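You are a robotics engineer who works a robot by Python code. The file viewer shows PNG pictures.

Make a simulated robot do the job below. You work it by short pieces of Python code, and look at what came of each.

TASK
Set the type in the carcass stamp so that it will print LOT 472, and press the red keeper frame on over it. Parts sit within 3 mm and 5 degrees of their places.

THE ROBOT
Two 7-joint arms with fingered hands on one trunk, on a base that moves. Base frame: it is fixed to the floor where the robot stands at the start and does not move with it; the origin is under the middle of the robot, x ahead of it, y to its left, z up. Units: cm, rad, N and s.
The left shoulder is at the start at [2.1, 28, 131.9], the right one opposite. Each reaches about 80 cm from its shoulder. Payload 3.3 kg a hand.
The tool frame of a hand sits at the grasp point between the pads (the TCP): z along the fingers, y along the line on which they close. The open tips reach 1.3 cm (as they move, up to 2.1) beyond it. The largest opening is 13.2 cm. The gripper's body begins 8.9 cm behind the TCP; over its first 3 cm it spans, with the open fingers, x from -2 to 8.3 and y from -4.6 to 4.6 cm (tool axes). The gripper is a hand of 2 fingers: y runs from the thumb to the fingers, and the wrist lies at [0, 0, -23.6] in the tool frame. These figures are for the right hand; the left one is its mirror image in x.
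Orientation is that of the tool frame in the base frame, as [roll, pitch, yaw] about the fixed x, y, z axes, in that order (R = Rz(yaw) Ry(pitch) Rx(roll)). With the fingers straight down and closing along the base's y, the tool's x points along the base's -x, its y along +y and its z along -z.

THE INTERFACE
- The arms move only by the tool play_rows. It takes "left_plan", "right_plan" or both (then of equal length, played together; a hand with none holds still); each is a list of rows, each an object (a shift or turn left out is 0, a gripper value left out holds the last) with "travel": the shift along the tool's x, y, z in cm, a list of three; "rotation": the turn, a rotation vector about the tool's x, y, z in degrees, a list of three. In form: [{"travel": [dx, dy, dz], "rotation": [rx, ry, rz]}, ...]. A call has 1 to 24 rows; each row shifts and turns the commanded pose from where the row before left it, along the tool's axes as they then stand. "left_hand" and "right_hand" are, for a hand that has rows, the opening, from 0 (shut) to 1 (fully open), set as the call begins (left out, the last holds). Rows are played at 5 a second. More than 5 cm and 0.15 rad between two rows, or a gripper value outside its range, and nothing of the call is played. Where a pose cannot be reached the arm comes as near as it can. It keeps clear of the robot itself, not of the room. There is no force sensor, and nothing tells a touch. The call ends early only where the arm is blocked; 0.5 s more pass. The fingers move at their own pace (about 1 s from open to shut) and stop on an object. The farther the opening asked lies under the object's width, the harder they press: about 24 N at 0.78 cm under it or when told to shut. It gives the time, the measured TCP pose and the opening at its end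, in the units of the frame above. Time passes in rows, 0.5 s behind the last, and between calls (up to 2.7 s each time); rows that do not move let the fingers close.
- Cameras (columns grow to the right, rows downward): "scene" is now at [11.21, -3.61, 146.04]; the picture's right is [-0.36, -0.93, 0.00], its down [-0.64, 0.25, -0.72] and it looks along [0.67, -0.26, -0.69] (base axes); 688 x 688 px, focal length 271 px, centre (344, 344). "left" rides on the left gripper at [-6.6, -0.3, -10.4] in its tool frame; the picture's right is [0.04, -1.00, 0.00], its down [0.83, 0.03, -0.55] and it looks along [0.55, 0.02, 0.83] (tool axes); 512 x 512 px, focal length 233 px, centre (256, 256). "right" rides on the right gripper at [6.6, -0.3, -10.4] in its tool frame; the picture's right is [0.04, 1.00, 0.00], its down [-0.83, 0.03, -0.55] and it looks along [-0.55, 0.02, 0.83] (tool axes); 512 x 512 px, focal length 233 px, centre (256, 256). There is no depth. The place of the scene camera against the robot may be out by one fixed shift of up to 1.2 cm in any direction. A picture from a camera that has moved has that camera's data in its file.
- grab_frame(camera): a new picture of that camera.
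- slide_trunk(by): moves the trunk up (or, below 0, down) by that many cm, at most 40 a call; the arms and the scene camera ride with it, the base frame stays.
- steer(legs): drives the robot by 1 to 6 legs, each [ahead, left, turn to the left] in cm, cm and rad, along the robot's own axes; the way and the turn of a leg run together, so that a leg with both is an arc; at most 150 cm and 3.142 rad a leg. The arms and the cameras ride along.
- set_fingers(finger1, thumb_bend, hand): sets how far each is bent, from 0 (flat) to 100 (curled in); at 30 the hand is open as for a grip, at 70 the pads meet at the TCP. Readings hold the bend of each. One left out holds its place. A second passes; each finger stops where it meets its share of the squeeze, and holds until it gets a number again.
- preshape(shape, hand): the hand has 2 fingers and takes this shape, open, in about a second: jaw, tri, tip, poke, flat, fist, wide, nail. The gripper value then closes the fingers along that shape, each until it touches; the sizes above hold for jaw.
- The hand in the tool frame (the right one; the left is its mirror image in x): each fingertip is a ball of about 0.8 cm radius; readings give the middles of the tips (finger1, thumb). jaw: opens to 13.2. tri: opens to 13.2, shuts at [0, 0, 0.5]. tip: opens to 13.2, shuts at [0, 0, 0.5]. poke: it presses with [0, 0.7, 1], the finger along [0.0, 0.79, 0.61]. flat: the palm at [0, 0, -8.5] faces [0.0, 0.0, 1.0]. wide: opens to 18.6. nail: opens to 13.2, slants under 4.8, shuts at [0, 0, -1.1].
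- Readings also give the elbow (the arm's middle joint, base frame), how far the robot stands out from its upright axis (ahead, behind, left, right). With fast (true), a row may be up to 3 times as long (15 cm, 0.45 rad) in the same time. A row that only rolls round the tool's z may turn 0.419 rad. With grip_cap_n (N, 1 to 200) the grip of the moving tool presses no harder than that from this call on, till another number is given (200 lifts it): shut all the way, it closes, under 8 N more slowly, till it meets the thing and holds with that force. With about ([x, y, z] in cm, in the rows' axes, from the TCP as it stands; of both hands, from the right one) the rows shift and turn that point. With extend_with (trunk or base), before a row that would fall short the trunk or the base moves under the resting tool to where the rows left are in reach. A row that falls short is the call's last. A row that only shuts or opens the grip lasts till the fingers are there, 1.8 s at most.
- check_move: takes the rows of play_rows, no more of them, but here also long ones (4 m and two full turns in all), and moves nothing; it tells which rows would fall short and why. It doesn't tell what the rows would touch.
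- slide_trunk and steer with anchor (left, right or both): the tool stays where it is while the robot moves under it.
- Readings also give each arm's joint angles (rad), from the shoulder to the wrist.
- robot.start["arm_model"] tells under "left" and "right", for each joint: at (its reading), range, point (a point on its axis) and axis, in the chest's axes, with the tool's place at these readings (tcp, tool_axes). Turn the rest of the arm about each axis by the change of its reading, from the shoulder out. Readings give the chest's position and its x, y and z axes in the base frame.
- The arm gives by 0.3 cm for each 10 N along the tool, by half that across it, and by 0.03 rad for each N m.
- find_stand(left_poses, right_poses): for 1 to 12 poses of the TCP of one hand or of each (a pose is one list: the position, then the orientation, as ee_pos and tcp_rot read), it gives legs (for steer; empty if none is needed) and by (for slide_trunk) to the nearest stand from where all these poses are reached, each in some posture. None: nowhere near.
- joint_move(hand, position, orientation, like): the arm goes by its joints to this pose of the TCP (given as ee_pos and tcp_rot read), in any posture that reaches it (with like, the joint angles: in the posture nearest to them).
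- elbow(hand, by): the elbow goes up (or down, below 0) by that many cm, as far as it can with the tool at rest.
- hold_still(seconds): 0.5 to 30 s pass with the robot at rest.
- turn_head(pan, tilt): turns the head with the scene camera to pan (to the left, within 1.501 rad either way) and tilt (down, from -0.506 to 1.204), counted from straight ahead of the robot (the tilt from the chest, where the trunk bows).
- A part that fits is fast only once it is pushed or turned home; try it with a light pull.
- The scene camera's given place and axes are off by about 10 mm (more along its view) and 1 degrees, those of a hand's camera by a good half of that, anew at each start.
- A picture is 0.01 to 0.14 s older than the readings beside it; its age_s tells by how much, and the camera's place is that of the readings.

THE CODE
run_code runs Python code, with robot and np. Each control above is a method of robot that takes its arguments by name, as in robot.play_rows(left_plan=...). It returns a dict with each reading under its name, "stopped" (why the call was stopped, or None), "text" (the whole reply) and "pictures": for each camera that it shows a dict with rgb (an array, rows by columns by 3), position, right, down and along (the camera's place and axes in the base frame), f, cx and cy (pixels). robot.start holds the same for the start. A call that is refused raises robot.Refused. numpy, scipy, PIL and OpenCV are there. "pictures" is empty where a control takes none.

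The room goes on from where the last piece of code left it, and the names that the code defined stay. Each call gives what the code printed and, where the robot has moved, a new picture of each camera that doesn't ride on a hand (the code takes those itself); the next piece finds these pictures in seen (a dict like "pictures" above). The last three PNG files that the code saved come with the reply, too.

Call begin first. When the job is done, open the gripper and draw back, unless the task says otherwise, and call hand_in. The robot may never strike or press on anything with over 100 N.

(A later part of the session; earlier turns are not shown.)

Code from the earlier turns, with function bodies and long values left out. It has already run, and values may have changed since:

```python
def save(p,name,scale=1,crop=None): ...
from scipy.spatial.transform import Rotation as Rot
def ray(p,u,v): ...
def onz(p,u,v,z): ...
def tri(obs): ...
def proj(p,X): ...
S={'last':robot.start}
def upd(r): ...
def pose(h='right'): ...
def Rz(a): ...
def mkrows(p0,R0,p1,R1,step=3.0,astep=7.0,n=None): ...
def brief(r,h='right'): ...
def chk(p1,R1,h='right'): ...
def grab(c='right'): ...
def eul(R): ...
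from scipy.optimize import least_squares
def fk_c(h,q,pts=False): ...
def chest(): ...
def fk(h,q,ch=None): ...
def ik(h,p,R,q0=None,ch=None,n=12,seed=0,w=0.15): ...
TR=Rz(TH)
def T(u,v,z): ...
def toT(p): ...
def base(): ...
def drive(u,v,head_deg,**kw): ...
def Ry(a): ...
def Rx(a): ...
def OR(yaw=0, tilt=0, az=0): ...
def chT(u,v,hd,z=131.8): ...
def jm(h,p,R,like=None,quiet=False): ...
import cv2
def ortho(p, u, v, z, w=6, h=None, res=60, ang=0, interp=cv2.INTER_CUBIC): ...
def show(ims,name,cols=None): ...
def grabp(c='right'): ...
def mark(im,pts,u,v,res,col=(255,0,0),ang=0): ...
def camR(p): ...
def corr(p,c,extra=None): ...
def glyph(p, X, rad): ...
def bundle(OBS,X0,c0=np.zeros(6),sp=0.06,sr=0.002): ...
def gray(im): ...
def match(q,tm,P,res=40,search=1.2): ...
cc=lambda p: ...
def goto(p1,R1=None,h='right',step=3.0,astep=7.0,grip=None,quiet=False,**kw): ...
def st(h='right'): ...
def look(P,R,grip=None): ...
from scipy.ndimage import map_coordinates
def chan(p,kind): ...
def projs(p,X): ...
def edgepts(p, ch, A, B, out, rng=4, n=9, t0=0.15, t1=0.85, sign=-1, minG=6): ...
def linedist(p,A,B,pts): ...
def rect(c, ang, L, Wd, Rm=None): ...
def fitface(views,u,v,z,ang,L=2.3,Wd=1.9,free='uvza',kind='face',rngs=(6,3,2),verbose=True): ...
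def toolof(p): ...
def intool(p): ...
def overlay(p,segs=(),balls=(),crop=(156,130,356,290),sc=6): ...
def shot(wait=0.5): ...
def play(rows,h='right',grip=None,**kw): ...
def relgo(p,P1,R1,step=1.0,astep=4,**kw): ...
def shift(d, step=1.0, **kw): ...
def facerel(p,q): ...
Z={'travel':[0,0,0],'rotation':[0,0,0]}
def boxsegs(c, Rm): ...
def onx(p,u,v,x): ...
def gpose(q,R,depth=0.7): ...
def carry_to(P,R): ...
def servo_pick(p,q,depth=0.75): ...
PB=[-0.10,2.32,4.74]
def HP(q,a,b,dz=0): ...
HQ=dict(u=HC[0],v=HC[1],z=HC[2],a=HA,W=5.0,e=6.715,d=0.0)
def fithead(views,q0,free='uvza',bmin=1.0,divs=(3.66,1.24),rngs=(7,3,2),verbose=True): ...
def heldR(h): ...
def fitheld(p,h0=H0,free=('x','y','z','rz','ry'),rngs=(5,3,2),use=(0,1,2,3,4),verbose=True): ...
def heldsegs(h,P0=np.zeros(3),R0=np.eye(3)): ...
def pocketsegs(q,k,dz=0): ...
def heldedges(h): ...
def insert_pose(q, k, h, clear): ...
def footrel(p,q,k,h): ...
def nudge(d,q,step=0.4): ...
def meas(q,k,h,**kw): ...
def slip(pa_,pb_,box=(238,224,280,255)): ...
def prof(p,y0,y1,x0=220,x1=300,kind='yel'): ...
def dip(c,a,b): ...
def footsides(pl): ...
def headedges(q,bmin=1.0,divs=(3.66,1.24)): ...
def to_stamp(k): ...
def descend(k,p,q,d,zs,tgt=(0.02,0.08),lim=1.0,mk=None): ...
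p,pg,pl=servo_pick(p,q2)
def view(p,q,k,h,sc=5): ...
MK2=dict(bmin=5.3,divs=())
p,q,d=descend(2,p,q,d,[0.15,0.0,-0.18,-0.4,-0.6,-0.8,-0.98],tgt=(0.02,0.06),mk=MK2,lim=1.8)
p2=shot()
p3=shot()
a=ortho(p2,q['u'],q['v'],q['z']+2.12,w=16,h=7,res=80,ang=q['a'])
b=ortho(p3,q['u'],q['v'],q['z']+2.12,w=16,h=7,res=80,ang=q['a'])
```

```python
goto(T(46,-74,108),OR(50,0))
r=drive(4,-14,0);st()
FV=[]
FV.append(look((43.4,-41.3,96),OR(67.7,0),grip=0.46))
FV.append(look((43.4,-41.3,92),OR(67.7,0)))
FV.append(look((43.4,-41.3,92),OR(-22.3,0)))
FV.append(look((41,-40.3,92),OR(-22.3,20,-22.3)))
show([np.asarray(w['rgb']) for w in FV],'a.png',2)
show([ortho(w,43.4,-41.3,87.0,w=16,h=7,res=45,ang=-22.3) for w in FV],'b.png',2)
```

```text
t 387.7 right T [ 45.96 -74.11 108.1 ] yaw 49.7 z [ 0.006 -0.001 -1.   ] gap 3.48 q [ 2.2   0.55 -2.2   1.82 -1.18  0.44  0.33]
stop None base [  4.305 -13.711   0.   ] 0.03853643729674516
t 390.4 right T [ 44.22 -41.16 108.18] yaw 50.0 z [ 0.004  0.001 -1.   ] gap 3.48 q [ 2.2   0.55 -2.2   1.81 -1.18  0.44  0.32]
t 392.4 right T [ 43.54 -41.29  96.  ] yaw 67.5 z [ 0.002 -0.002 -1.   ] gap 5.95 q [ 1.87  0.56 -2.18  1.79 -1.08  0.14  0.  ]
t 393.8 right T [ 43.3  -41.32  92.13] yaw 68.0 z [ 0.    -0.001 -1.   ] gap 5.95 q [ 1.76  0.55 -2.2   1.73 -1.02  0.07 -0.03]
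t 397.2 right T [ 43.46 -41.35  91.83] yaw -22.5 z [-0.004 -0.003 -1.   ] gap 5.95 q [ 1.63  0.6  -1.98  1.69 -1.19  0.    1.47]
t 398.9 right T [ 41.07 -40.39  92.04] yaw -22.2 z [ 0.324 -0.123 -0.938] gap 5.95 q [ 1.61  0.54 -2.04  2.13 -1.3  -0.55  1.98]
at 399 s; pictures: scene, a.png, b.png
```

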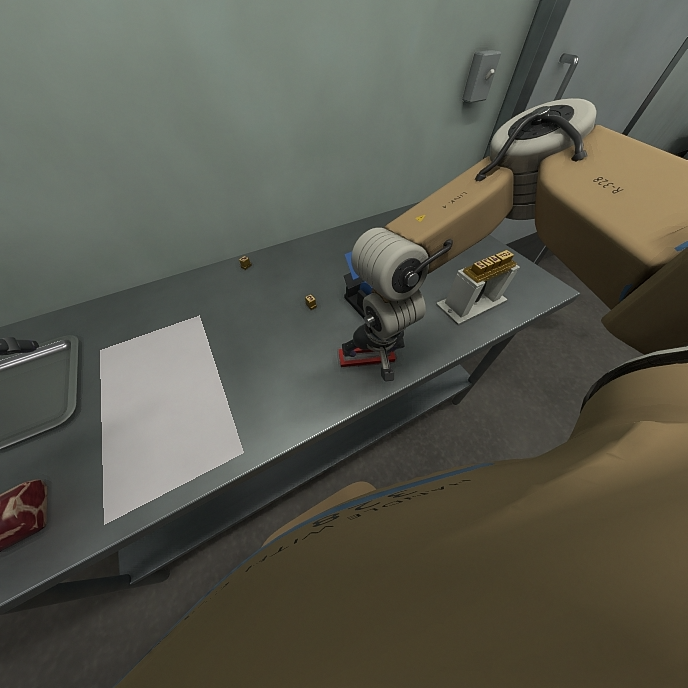

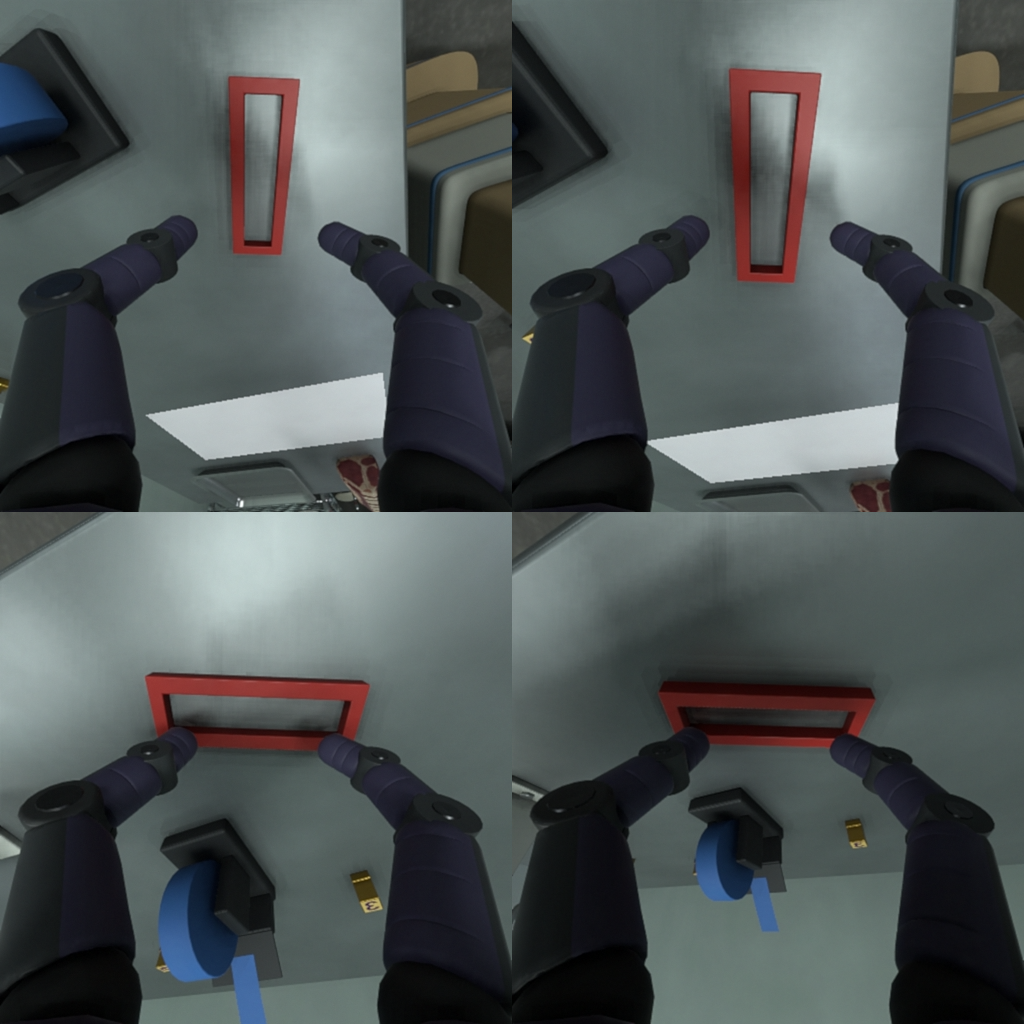

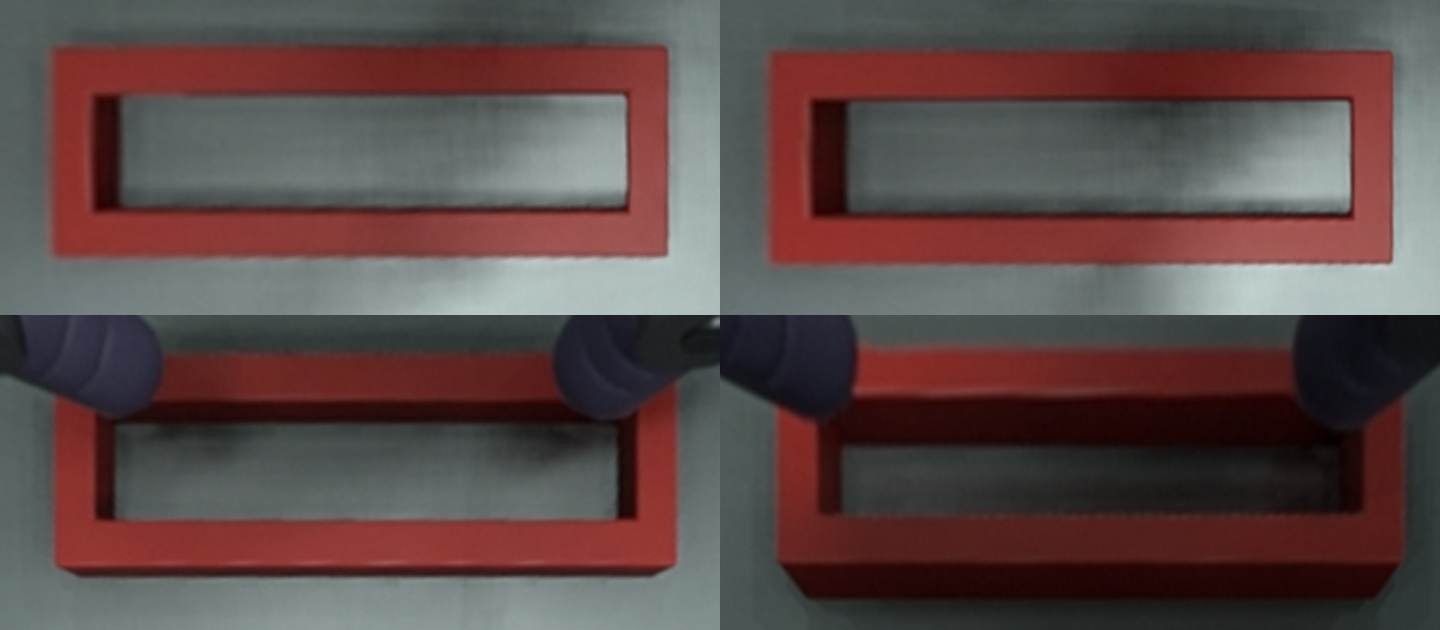

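```python
def framedges(c,Rm,q):
    # Rm columns: short axis, long axis, up
    o=rect(c,0,q['W'],q['L'],Rm);i=[(a,b,-n) for a,b,n in rect(c,0,q['w'],q['l'],Rm)]
    return o+i
def fitframe(views,q0,free,mk,rngs=(6,3,2),use=range(8),verbose=True,skip=None):
    par=dict(q0);chs=[chan(p,'red') for p in views]
    for rg in rngs:
        es=mk(par);E_=[{k:edgepts(p,ch,*es[k],rng=rg,n=16 if k%2==0 else 7,t0=.06 if k%2==0 else .15,t1=.94 if k%2==0 else .85,minG=8) for k in use} for p,ch in zip(views,chs)]
        if skip: E_=[{k:v[~skip(v)] for k,v in e.items()} for e in E_]
        def f(x):
            q=dict(par);q.update(zip(free,x));es=mk(q)
            return np.concatenate([linedist(p,es[k][0],es[k][1],E_[i][k]) for i,p in enumerate(views) for k in use])
        o=least_squares(f,[par[k] for k in free],loss='soft_l1',f_scale=.5);par.update(zip(free,o.x))
    if verbose: print({k:round(float(x),2) for k,x in par.items()},'rms %.2f'%np.sqrt(np.mean(o.fun**2)),[len(v) for v in E_[0].values()])
    return par
mkT=lambda q:framedges(T(q['u'],q['v'],q['z']),TR@Rz(q['a']),q)
FQ=dict(u=43.45,v=-41.35,z=87.2,a=-22.3,W=4.62,L=13.55,w=2.58,l=11.8)
FQ=fitframe(FV,FQ,list('uvzaWLwl'),mkT)
for w in FV: fitframe([w],FQ,list('uvaWLwl'),mkT)
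# thickness from the near outer wall in the slanted view
w=FV[3];qq=fitframe([w],FQ,list('uvza'),mkT);Rm=TR@Rz(qq['a']);c=T(qq['u'],qq['v'],qq['z'])
A_,B_,n=mkT(qq)[2];pts=edgepts(w,chan(w,'red'),A_-[0,0,1.2],B_-[0,0,1.2],np.array([0,0,-1.]),rng=3)
for uv in pts[::3]:
    o,dd=ray(w,*uv);t=((A_-o)@n)/(dd@n);print((o+t*dd-c)[2])
```

```text
{'u': 43.43, 'v': -41.46, 'z': 87.37, 'a': -22.28, 'W': 4.6, 'L': 13.51, 'w': 2.56, 'l': 11.73} rms 0.76 [16, 5, 16, 7, 16, 7, 16, 7]
{'u': 43.5, 'v': -41.43, 'z': 87.37, 'a': -22.2, 'W': 4.58, 'L': 13.44, 'w': 2.52, 'l': 11.7} rms 0.08 [16, 7, 16, 7, 16, 7, 16, 7]
{'u': 43.36, 'v': -41.43, 'z': 87.37, 'a': -22.22, 'W': 4.61, 'L': 13.54, 'w': 2.53, 'l': 11.77} rms 0.10 [16, 7, 16, 7, 16, 7, 16, 7]
{'u': 43.47, 'v': -41.46, 'z': 87.37, 'a': -22.32, 'W': 4.66, 'L': 13.49, 'w': 2.58, 'l': 11.72} rms 0.14 [11, 7, 16, 6, 11, 7, 16, 7]
{'u': 43.37, 'v': -41.54, 'z': 87.37, 'a': -22.22, 'W': 4.6, 'L': 13.53, 'w': 2.61, 'l': 11.76} rms 0.16 [12, 6, 0, 6, 11, 4, 16, 6]
{'u': 43.34, 'v': -41.52, 'z': 87.4, 'a': -22.24, 'W': 4.6, 'L': 13.51, 'w': 2.56, 'l': 11.73} rms 0.20 [12, 6, 0, 6, 11, 4, 16, 6]
-1.1997000139802196
-1.1934723409375891
-1.1866166305394472
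at 399 s; pictures: none, as the robot has not moved
```

```python
def framerel(p,q):
    p0,R0=toolof(p);c=R0.T@(T(q['u'],q['v'],q['z'])-p0);e=R0.T@TR@Rz(q['a'])[:,1]
    print('frame top in tool',np.round(c,2),'long axis',np.round(e,3),'tool',np.round(toT(p0),2));return c
goto(T(43.4,-41.4,94),OR(10,0));goto(T(43.43,-41.45,92),OR(67.75,0));p=shot()
FQ.update(W=4.6,L=13.5,w=2.54,l=11.73)
fq=fitframe([p],FQ,list('uvza'),mkT);framerel(p,fq)
for dz in (2.0,0.45):
    relgo(p,T(fq['u'],fq['v'],fq['z']+dz),OR(fq['a']+90,0),step=0.8);p=shot()
    fq=fitframe([p],fq,list('uvza'),mkT);c=framerel(p,fq)
show([overlay(p,[(e[0],e[1]) for e in mkT(fq)],crop=(136,30,376,350),sc=3)],'a.png')
```

```text
t 401.1 right T [ 43.32 -41.29  94.04] yaw 10.2 z [-0.004  0.001 -1.   ] gap 5.96 q [ 1.72  0.61 -2.02  1.75 -1.19  0.05  0.95]
t 403.5 right T [ 43.36 -41.26  91.95] yaw 67.7 z [ 0.003  0.001 -1.   ] gap 5.96 q [ 1.73  0.56 -2.16  1.73 -1.05  0.05 -0.04]
{'u': 43.41, 'v': -41.41, 'z': 87.27, 'a': -22.23, 'W': 4.6, 'L': 13.5, 'w': 2.54, 'l': 11.73} rms 0.13 [16, 7, 16, 7, 16, 7, 16, 7]
frame top in tool [-0.01  0.08  4.59] long axis [-1.     0.005  0.002] tool [ 43.47 -41.44  91.86]
{'u': 43.4, 'v': -41.35, 'z': 87.39, 'a': -22.27, 'W': 4.6, 'L': 13.5, 'w': 2.54, 'l': 11.73} rms 0.19 [16, 7, 16, 7, 16, 7, 16, 7]
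frame top in tool [0.01 0.06 2.  ] long axis [-1.    -0.004  0.001] tool [ 43.46 -41.36  89.39]
{'u': 43.41, 'v': -41.44, 'z': 87.48, 'a': -22.17, 'W': 4.6, 'L': 13.5, 'w': 2.54, 'l': 11.73} rms 0.20 [16, 7, 16, 7, 16, 7, 16, 7]
frame top in tool [-0.02 -0.05  0.41] long axis [-1.     0.002 -0.005] tool [ 43.36 -41.44  87.88]
at 407 s; pictures: scene, a.png
```

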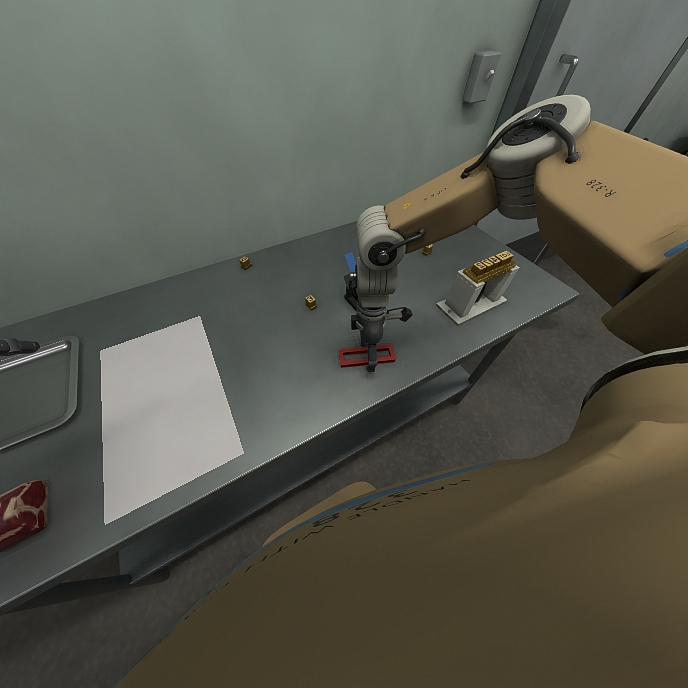

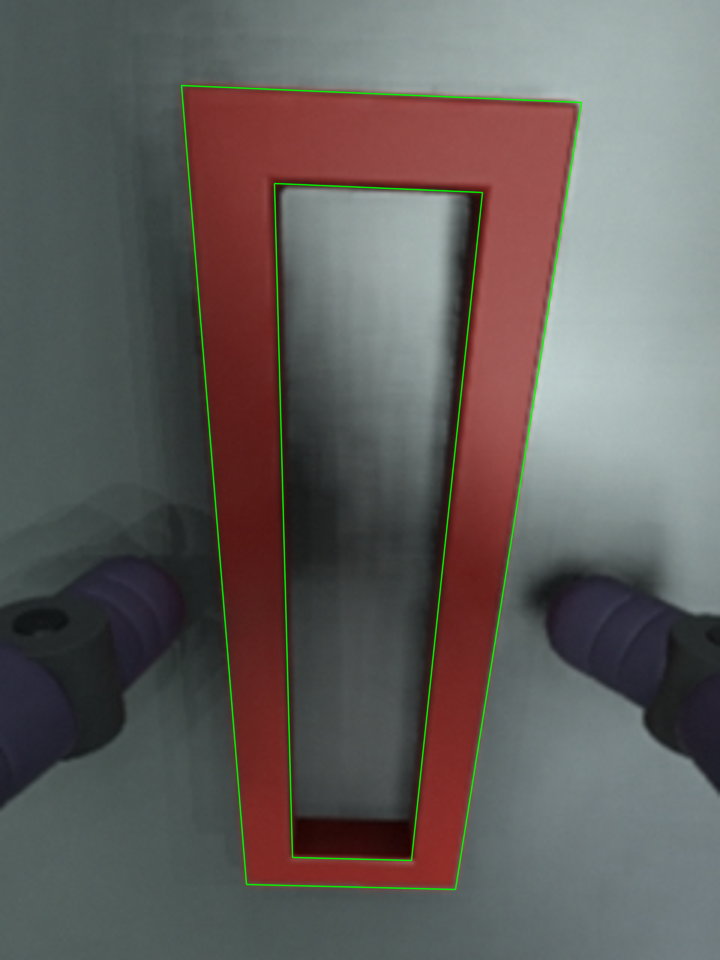

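```python
shift((0,0,-0.25));p=shot();fq=fitframe([p],fq,list('uvza'),mkT);c=framerel(p,fq)
r=play([Z],grip=0,grip_cap_n=6);r=play([Z,Z],grip=0,grip_cap_n=12);print(r['right_finger_gap'],r['right_fingertips'])
pg=shot()
shift((0,0,1.2),step=0.4);pl0=shot();print(S['last']['right_finger_gap'],S['last']['right_fingertips'])
def fR(h): return Rot.from_rotvec(np.radians([h['rx'],h['ry'],h['rz']])).as_matrix()@np.array([[0,1,0],[1,0,0],[0,0,-1.]])
mkH=lambda h:framedges(np.array([h['x'],h['y'],h['z']]),fR(h),h)
FH0=dict(x=0,y=0,z=0.16,rx=0,ry=0,rz=0,W=4.6,L=13.5,w=2.54,l=11.73)
fing=lambda v:(v[:,1]>205)&(v[:,1]<262)&(np.abs(v[:,0]-257)>38)
FR6=['x','y','z','rx','ry','rz']
for x in (pg,pl0): fh=fitframe([intool(x)],FH0,FR6,mkH,rngs=(10,5,2),skip=fing)
show([overlay(intool(x),[(e[0],e[1]) for e in mkH(fh)],crop=(136,30,376,350),sc=3) for x in (pg,pl0)],'a.png')
```

```text
{'u': 43.4, 'v': -41.35, 'z': 87.41, 'a': -22.31, 'W': 4.6, 'L': 13.5, 'w': 2.54, 'l': 11.73} rms 0.23 [16, 7, 16, 7, 16, 7, 16, 7]
frame top in tool [-0.08 -0.06  0.18] long axis [-1.     0.002 -0.003] tool [ 43.31 -41.4   87.59]
4.11 [[0.01, 2.97, 0.46], [-0.01, -2.77, 0.53]]
4.11 [[0.01, 2.97, 0.46], [-0.01, -2.77, 0.53]]
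{'x': -0.08, 'y': 0.16, 'z': 0.11, 'rx': 1.35, 'ry': -0.17, 'rz': -0.06, 'W': 4.6, 'L': 13.5, 'w': 2.54, 'l': 11.73} rms 0.21 [12, 7, 12, 7, 16, 7, 16, 7]
{'x': -0.08, 'y': 0.16, 'z': 0.11, 'rx': 1.46, 'ry': -0.14, 'rz': -0.06, 'W': 4.6, 'L': 13.5, 'w': 2.54, 'l': 11.73} rms 0.24 [12, 7, 12, 7, 16, 7, 16, 7]
at 413 s; pictures: scene, a.png
```

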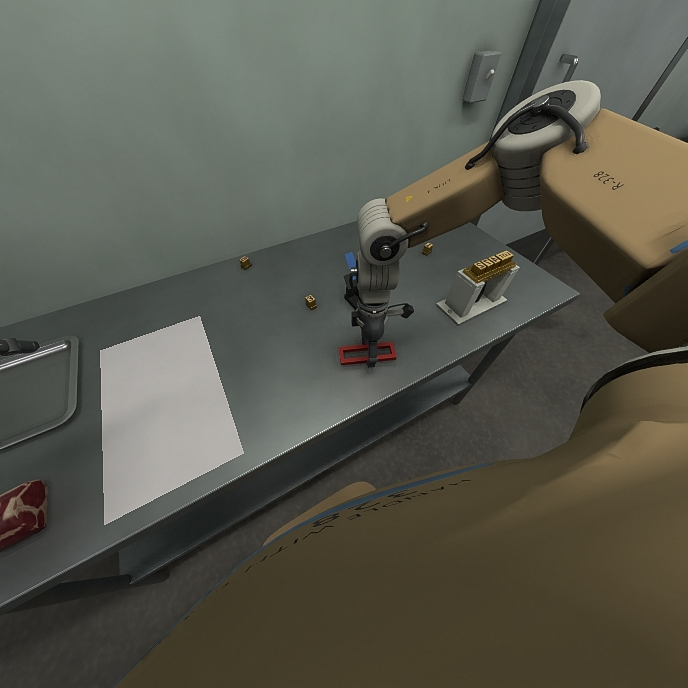

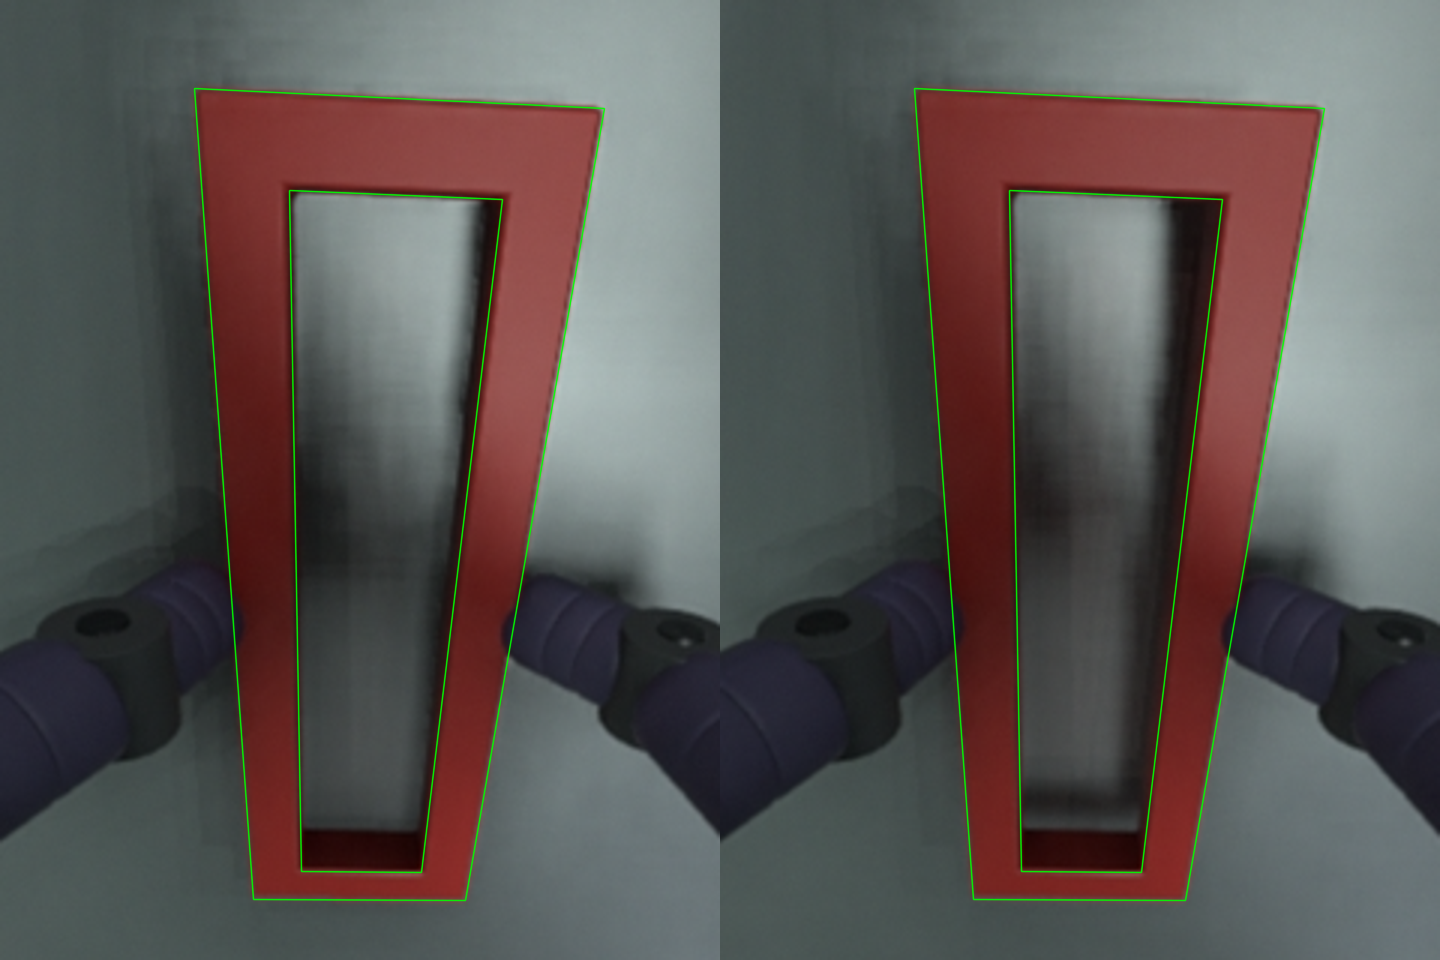

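```python
shift((0,0,5),step=1.2)
goto(T(43,-43,107),OR(90,0),step=2,astep=4)
r=drive(5,-49,0);st()
# template of the faces from the top view p3
hq=dict(HQ,u=44.45,v=-78.0,z=99.0)
mkO=lambda q:rect(HP(q,0,0),q['a'],4.98,13.42)
ch=chan(p3,'yel');par=dict(hq)
for rg in (6,3,2):
    E_=[edgepts(p3,ch,*e,rng=rg,n=14) for e in mkO(par)]
    o=least_squares(lambda x:np.concatenate([linedist(p3,e[0],e[1],E_[k]) for k,e in enumerate(mkO(dict(par,**dict(zip('uvza',x)))))]),[par[k] for k in 'uvza'],loss='soft_l1',f_scale=.5);par.update(zip('uvza',o.x))
print(par,np.sqrt(np.mean(o.fun**2)));hq3=par
FZ=2.13
faces={'LOT':(-3.66,4.02),'4':(PB[0],1.9),'7':(PB[1],1.9),'2':(PB[2],1.9)}
for n,(b,w_) in faces.items():
    c=toT(HP(hq3,0,b,FZ));f=fitface([p3],*c,hq3['a'],2.3,w_,free='uvLW',verbose=False,rngs=(3,2));d_=(TR@Rz(hq3['a'])).T@(T(f['u'],f['v'],f['z'])-HP(hq3,0,0));print(n,np.round(d_,2),round(f['L'],2),round(f['W'],2))
TP={}
g3=cv2.GaussianBlur(chan(p3,'R'),(0,0),0.6)
for n,(b,w_) in faces.items():
    aa,bb=np.meshgrid(np.arange(-1.0,1.01,.05),np.arange(b-w_/2+.15,b+w_/2-.14,.05));L_=np.stack([aa.ravel(),bb.ravel(),np.full(aa.size,FZ)],1)
    uv=projs(p3,HP(hq3,0,0)+L_@(TR@Rz(hq3['a'])).T)-.5;TP[n]=(L_,map_coordinates(g3,[uv[:,1],uv[:,0]],order=1))
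def fitline(p,q0,free='uvza',names=('LOT','4','7','2'),verbose=True):
    par=dict(q0);red=cv2.dilate((chan(p,'red')>55).astype(np.uint8),np.ones((5,5))).astype(np.float32)
    for sg in (3,1.5,0.7):
        g=cv2.GaussianBlur(chan(p,'R'),(0,0),sg)
        W_=lambda q,L_:projs(p,HP(q,0,0)+L_@(TR@Rz(q['a'])).T)-.5
        M={}
        for n in names:
            uv=W_(par,TP[n][0]);M[n]=map_coordinates(red,[uv[:,1],uv[:,0]],order=0)<.5
        def f(x):
            q=dict(par);q.update(zip(free,x));out=[]
            for n in names:
                if M[n].sum()<200: continue
                L_,t=TP[n][0][M[n]],TP[n][1][M[n]];uv=W_(q,L_);v=map_coordinates(g,[uv[:,1],uv[:,0]],order=1)
                out.append((v-v.mean())/v.std()-(t-t.mean())/t.std())
            return np.concatenate(out)
        o=least_squares(f,[par[k] for k in free],diff_step=None,x_scale=[.1]*len(free));par.update(zip(free,o.x))
    if verbose: print({k:round(float(par[k]),3) for k in 'uvza'},'rms %.2f'%np.sqrt(np.mean(o.fun**2)),{n:round(float(M[n].mean()),2) for n in names})
    return par
goto(T(44.45,-78,106),OR(90,0),step=1.5);p=shot()
fh=fitframe([intool(p)],fh,FR6,mkH,rngs=(5,2),skip=fing)
q=fitline(p,hq3)
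def facesegs(q): return [(a,b,(0,255,255)) for n,(bb,w_) in faces.items() for a,b,_ in rect(HP(q,0,bb,FZ),q['a'],2.3,w_)]
show([overlay(p,facesegs(q),crop=(136,30,376,350),sc=3),overlay(p,crop=(136,30,376,350),sc=3)],'a.png')
```

```text
t 416.3 right T [ 42.97 -42.96 107.08] yaw 90.1 z [ 0.001 -0.002 -1.   ] gap 4.11 q [ 2.14  0.64 -2.12  1.87 -1.26  0.36 -0.41]
stop None base [  4.735 -49.554   0.   ] -0.07605512172941964
t 419.0 right T [ 43.7  -78.44 107.01] yaw 90.4 z [ 0.001 -0.002 -1.   ] gap 4.11 q [ 2.14  0.64 -2.12  1.87 -1.26  0.36 -0.41]
{'u': np.float64(44.56172848091957), 'v': np.float64(-77.9618768124807), 'z': np.float64(98.95787802312101), 'a': np.float64(-0.3786641685863736), 'W': 4.96, 'e': 6.72, 'd': 0.0} 0.15309037797369404
LOT [ 0.   -3.65  2.13] 2.27 4.01
4 [-0.04 -0.06  2.13] 2.44 1.91
7 [-0.05  2.33  2.13] 2.44 1.98
2 [-0.05  3.88  2.13] 2.43 0.26
t 420.4 right T [ 44.48 -77.98 105.95] yaw 89.8 z [ 0.001 -0.002 -1.   ] gap 4.11 q [ 2.11  0.61 -2.12  1.83 -1.24  0.35 -0.41]
{'x': -0.08, 'y': 0.13, 'z': 0.13, 'rx': 0.84, 'ry': -0.44, 'rz': -0.05, 'W': 4.6, 'L': 13.5, 'w': 2.54, 'l': 11.73} rms 0.37 [12, 7, 12, 7, 16, 7, 16, 7]
{'u': 44.466, 'v': -77.851, 'z': 99.138, 'a': -0.297} rms 0.72 {'LOT': 1.0, '4': 1.0, '7': 1.0, '2': 1.0}
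at 421 s; pictures: scene, a.png
```

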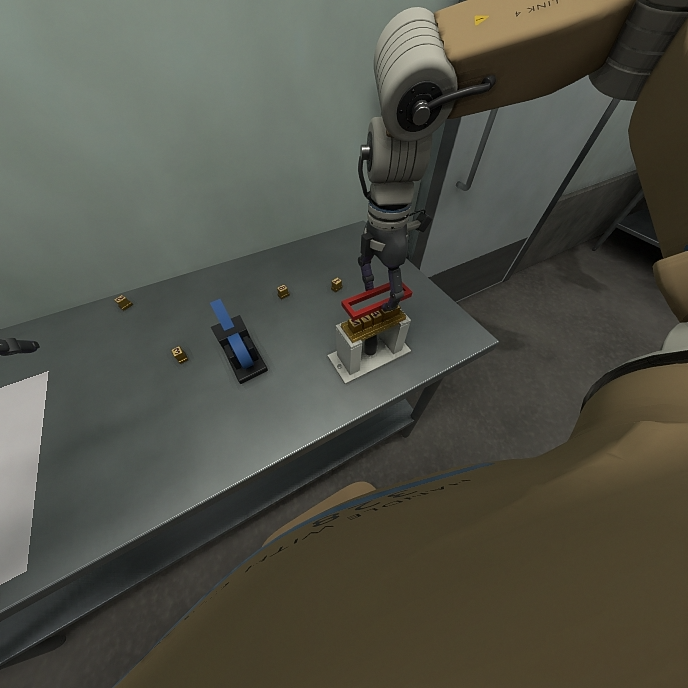

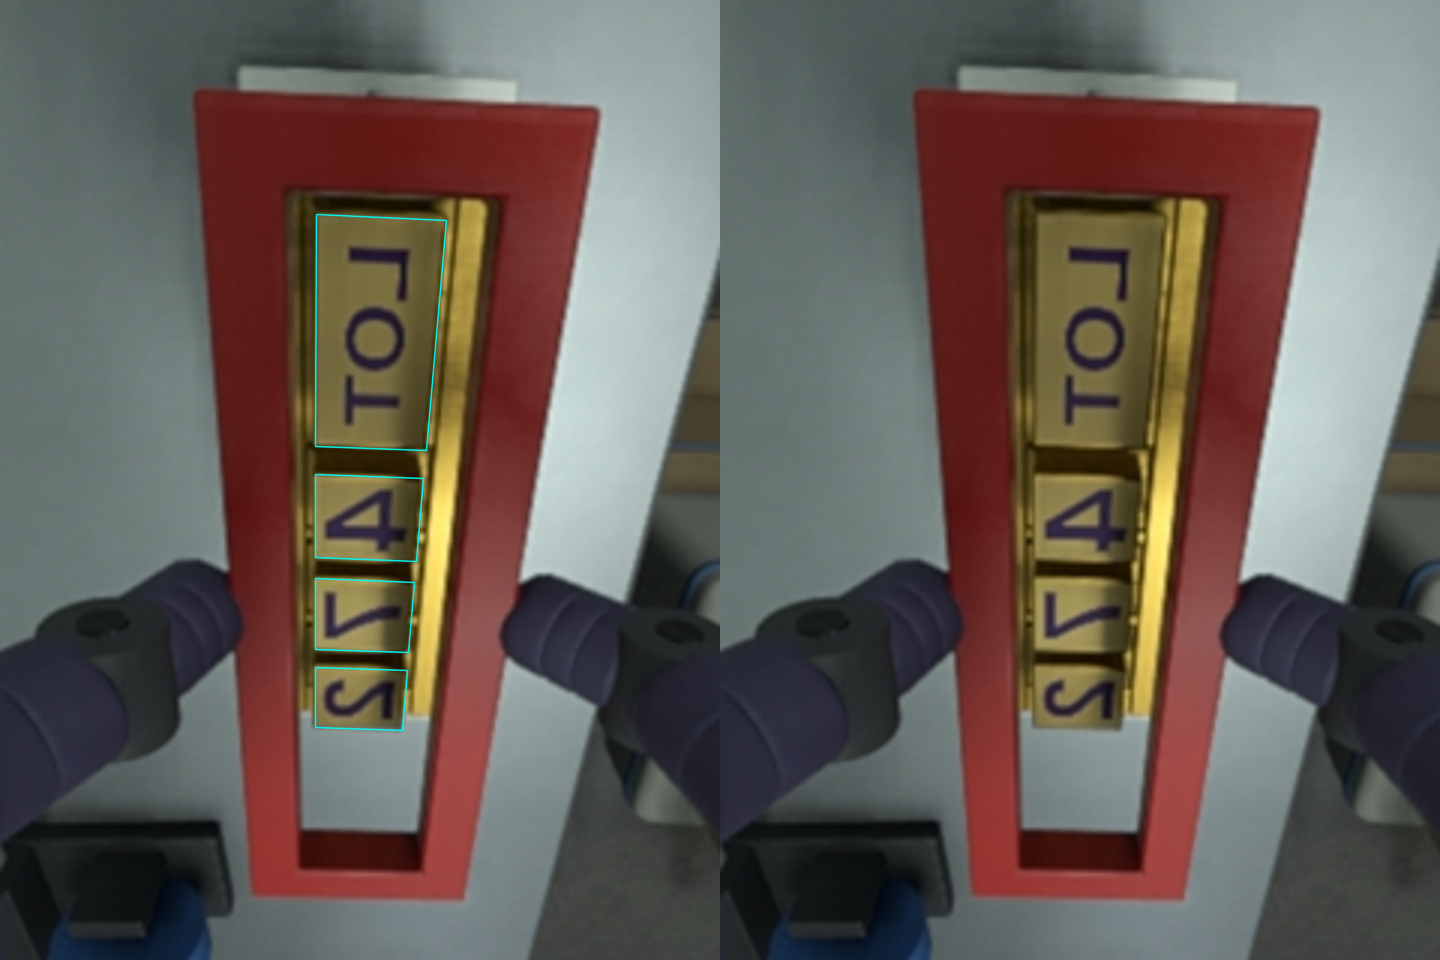

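```python
FLIP=np.diag([-1.,-1,1])
def frame_pose(q,fh,zb,off=(-0.02,0)):
    Rt=TR@Rz(q['a'])@(fR(fh)@FLIP).T
    bot=np.array([fh['x'],fh['y'],fh['z']])-1.2*fR(fh)[:,2]
    return HP(q,off[0],off[1],zb)-Rt@bot,Rt
def framevs(p,q,fh):
    P0,R0=toolof(p);Rm=R0@fR(fh)@FLIP;f=P0+R0@np.array([fh['x'],fh['y'],fh['z']])-1.2*Rm[:,2]
    M=TR@Rz(q['a']);d=M.T@(f-HP(q,0,0));e=M.T@Rm
    print('frame bottom vs head (a,b,z)',np.round(d,2),'yaw %.2f'%np.degrees(np.arctan2(e[1,0],e[0,0])),'lean',np.round(np.degrees(e[:2,2]),1));return d
def fmeas(q,fh):
    p=shot();fh=fitframe([intool(p)],fh,FR6,mkH,rngs=(4,2),skip=fing,use=(0,1,2,3,5,7));q=fitline(p,q);return p,q,fh,framevs(p,q,fh)
fh=fitframe([intool(p)],fh,FR6,mkH,rngs=(4,2),skip=fing,use=(0,1,2,3,5,7));framevs(p,q,fh)
P1,R1=frame_pose(q,fh,FZ+1.3);relgo(p,P1,R1,step=0.8);p,q,fh,d=fmeas(q,fh)
P1,R1=frame_pose(q,fh,FZ+0.5);relgo(p,P1,R1,step=0.5);p,q,fh,d=fmeas(q,fh)
def fview(p,q,fh):
    P0,R0=toolof(p);Rm=R0@fR(fh);c=P0+R0@np.array([fh['x'],fh['y'],fh['z']])
    s=[(a,b,(0,255,0)) for a,b,_ in rect(c-1.2*Rm[:,2],0,2.54,11.73,Rm)]
    return [overlay(p,facesegs(q)+s,crop=(176,50,356,340),sc=4),overlay(p,crop=(176,50,356,340),sc=4)]
show(fview(p,q,fh),'a.png')
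```

```text
{'x': -0.07, 'y': 0.13, 'z': 0.15, 'rx': 0.64, 'ry': -0.66, 'rz': -0.05, 'W': 4.6, 'L': 13.5, 'w': 2.54, 'l': 11.73} rms 0.28 [12, 7, 12, 7, 7, 7]
frame bottom vs head (a,b,z) [-0.05 -0.01  5.61] yaw 0.11 lean [-0.6 -0.6]
{'x': -0.08, 'y': 0.13, 'z': 0.15, 'rx': 0.68, 'ry': -0.6, 'rz': -0.04, 'W': 4.6, 'L': 13.5, 'w': 2.54, 'l': 11.73} rms 0.26 [12, 7, 12, 7, 7, 7]
{'u': 44.426, 'v': -77.911, 'z': 99.077, 'a': -0.271} rms 0.71 {'LOT': 1.0, '4': 1.0, '7': 1.0, '2': 1.0}
frame bottom vs head (a,b,z) [-0.01 -0.02  3.44] yaw 0.07 lean [-0.3 -0. ]
{'x': -0.08, 'y': 0.13, 'z': 0.15, 'rx': 0.73, 'ry': -0.53, 'rz': -0.03, 'W': 4.6, 'L': 13.5, 'w': 2.54, 'l': 11.73} rms 0.25 [12, 7, 12, 7, 7, 7]
{'u': 44.392, 'v': -77.928, 'z': 99.082, 'a': -0.312} rms 0.70 {'LOT': 1.0, '4': 1.0, '7': 1.0, '2': 1.0}
frame bottom vs head (a,b,z) [-0.01 -0.01  2.65] yaw 0.10 lean [ 0.1 -0.2]
at 424 s; pictures: scene, a.png
```

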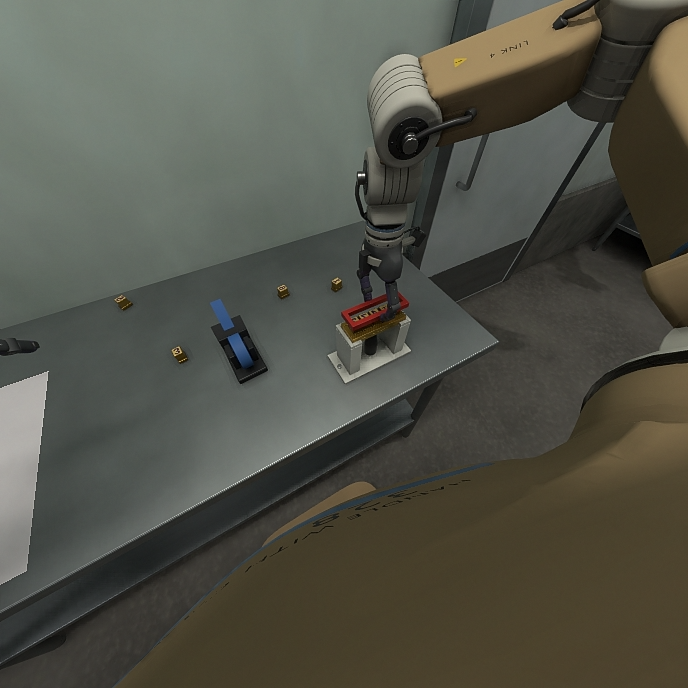

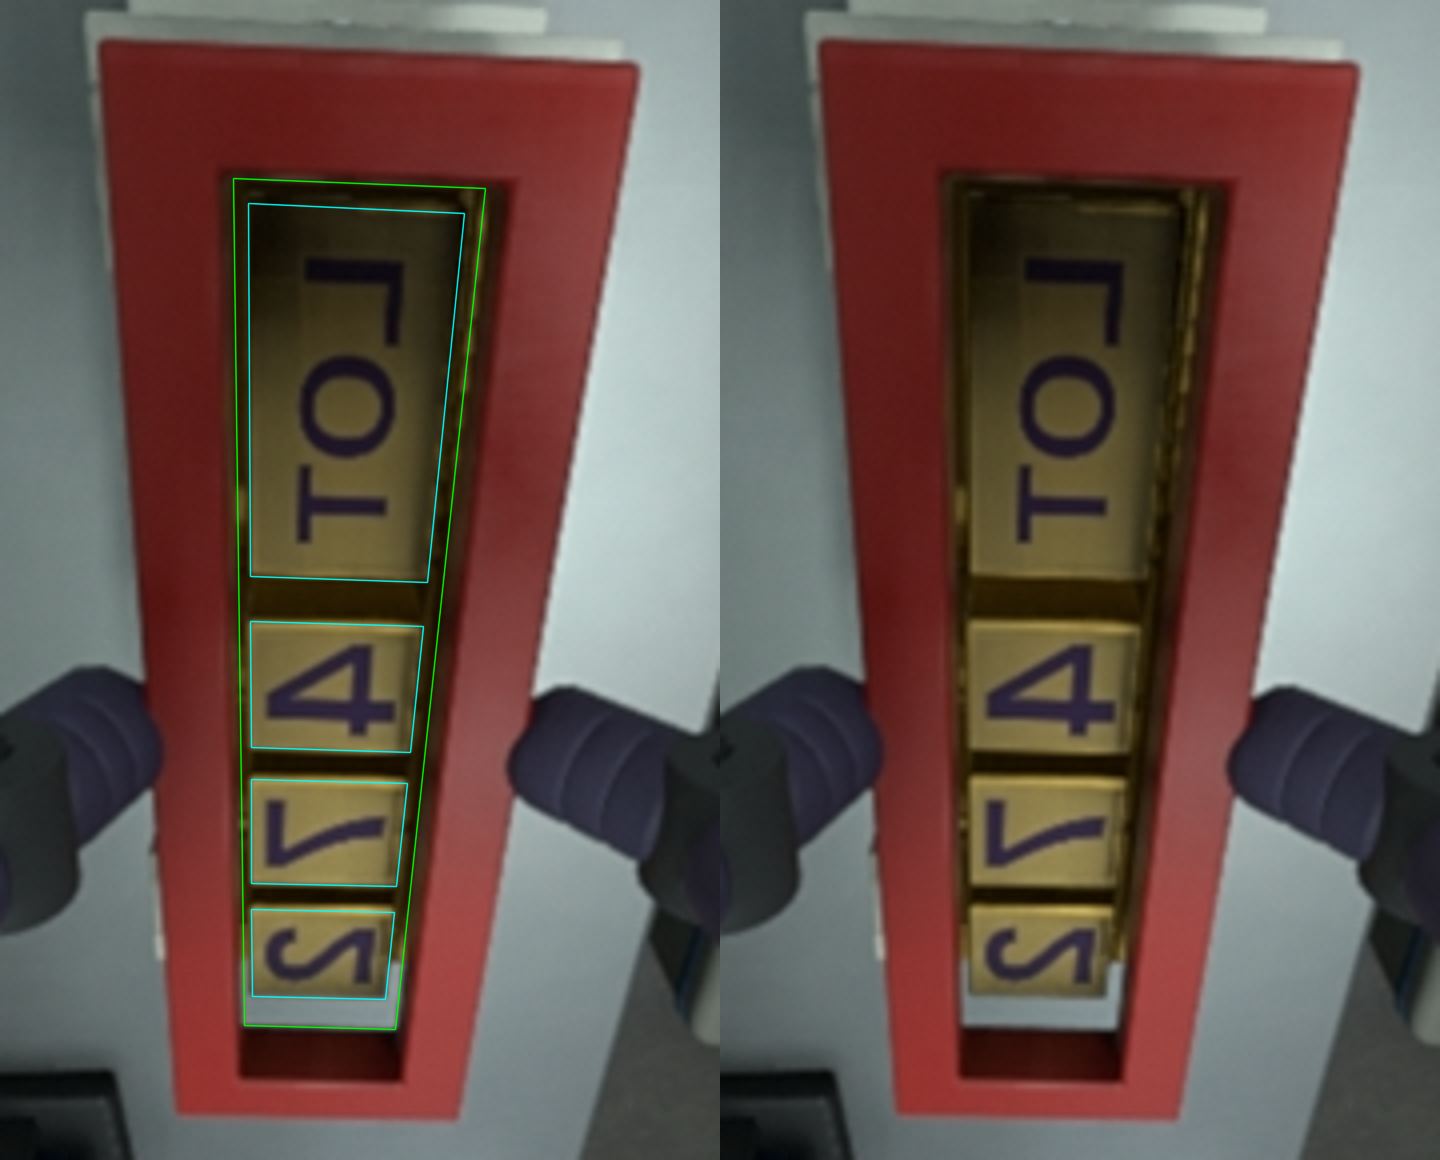

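```python
fh0=dict(fh);ims=[]
for z in (2.3,2.05,1.8,1.45,1.1,0.8,0.5):
    e=np.array([-0.02-d[0],0.0-d[1]])
    nudge((*np.clip(0.7*e,-.08,.08),float(np.clip(z-d[2],-0.4,0))),q);p,q,fh,d=fmeas(q,fh)
    ims.append(overlay(p,crop=(176,50,356,340),sc=2))
    if abs(fh['z']-fh0['z'])>0.1 or abs(fh['ry']-fh0['ry'])>0.9: print('frame moved in hand');break
show(ims,'a.png',4)
```

```text
{'x': -0.08, 'y': 0.13, 'z': 0.14, 'rx': 0.88, 'ry': -0.51, 'rz': -0.04, 'W': 4.6, 'L': 13.5, 'w': 2.54, 'l': 11.73} rms 0.24 [12, 7, 12, 7, 7, 7]
{'u': 44.441, 'v': -77.91, 'z': 98.941, 'a': -0.262} rms 0.63 {'LOT': 1.0, '4': 1.0, '7': 1.0, '2': 1.0}
frame bottom vs head (a,b,z) [-0.03  0.05  2.35] yaw 0.09 lean [-0.  -0.2]
{'x': -0.08, 'y': 0.13, 'z': 0.15, 'rx': 0.87, 'ry': -0.5, 'rz': -0.05, 'W': 4.6, 'L': 13.5, 'w': 2.54, 'l': 11.73} rms 0.23 [12, 7, 12, 7, 7, 7]
{'u': 44.417, 'v': -77.84, 'z': 99.025, 'a': -0.17} rms 0.56 {'LOT': 1.0, '4': 1.0, '7': 1.0, '2': 1.0}
frame bottom vs head (a,b,z) [-0.01 -0.03  2.05] yaw 0.12 lean [-0.1 -0.1]
{'x': -0.08, 'y': 0.13, 'z': 0.15, 'rx': 0.43, 'ry': -0.35, 'rz': -0.01, 'W': 4.6, 'L': 13.5, 'w': 2.54, 'l': 11.73} rms 0.23 [12, 7, 12, 7, 7, 7]
{'u': 44.458, 'v': -77.822, 'z': 99.134, 'a': -0.277} rms 0.51 {'LOT': 1.0, '4': 1.0, '7': 1.0, '2': 1.0}
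frame bottom vs head (a,b,z) [-0.05  0.07  1.8 ] yaw 0.09 lean [ 0.4 -0.1]
{'x': -0.07, 'y': 0.13, 'z': 0.14, 'rx': 0.75, 'ry': -0.49, 'rz': -0.03, 'W': 4.6, 'L': 13.5, 'w': 2.54, 'l': 11.73} rms 0.22 [12, 7, 12, 7, 7, 7]
{'u': 44.453, 'v': -78.022, 'z': 99.053, 'a': -0.275} rms 0.39 {'LOT': 1.0, '4': 1.0, '7': 1.0, '2': 1.0}
frame bottom vs head (a,b,z) [ 0.04 -0.01  1.46] yaw 0.10 lean [ 0.  -0.1]
{'x': -0.07, 'y': 0.13, 'z': 0.15, 'rx': 0.9, 'ry': -0.66, 'rz': 0.0, 'W': 4.6, 'L': 13.5, 'w': 2.54, 'l': 11.73} rms 0.18 [12, 7, 12, 7, 7, 7]
{'u': 44.435, 'v': -77.854, 'z': 99.019, 'a': -0.297} rms 0.17 {'LOT': 1.0, '4': 1.0, '7': 1.0, '2': 1.0}
frame bottom vs head (a,b,z) [-0.04 -0.    0.99] yaw 0.06 lean [-0.  -0.4]
{'x': -0.07, 'y': 0.12, 'z': 0.15, 'rx': 0.53, 'ry': -1.67, 'rz': 0.13, 'W': 4.6, 'L': 13.5, 'w': 2.54, 'l': 11.73} rms 0.19 [12, 7, 12, 7, 7, 7]
{'u': 44.444, 'v': -77.943, 'z': 99.005, 'a': -0.162} rms 0.15 {'LOT': 1.0, '4': 1.0, '7': 1.0, '2': 1.0}
frame bottom vs head (a,b,z) [-0.06 -0.01  0.82] yaw -0.13 lean [ 0.3 -1.4]
frame moved in hand
at 430 s; pictures: scene, a.png
```

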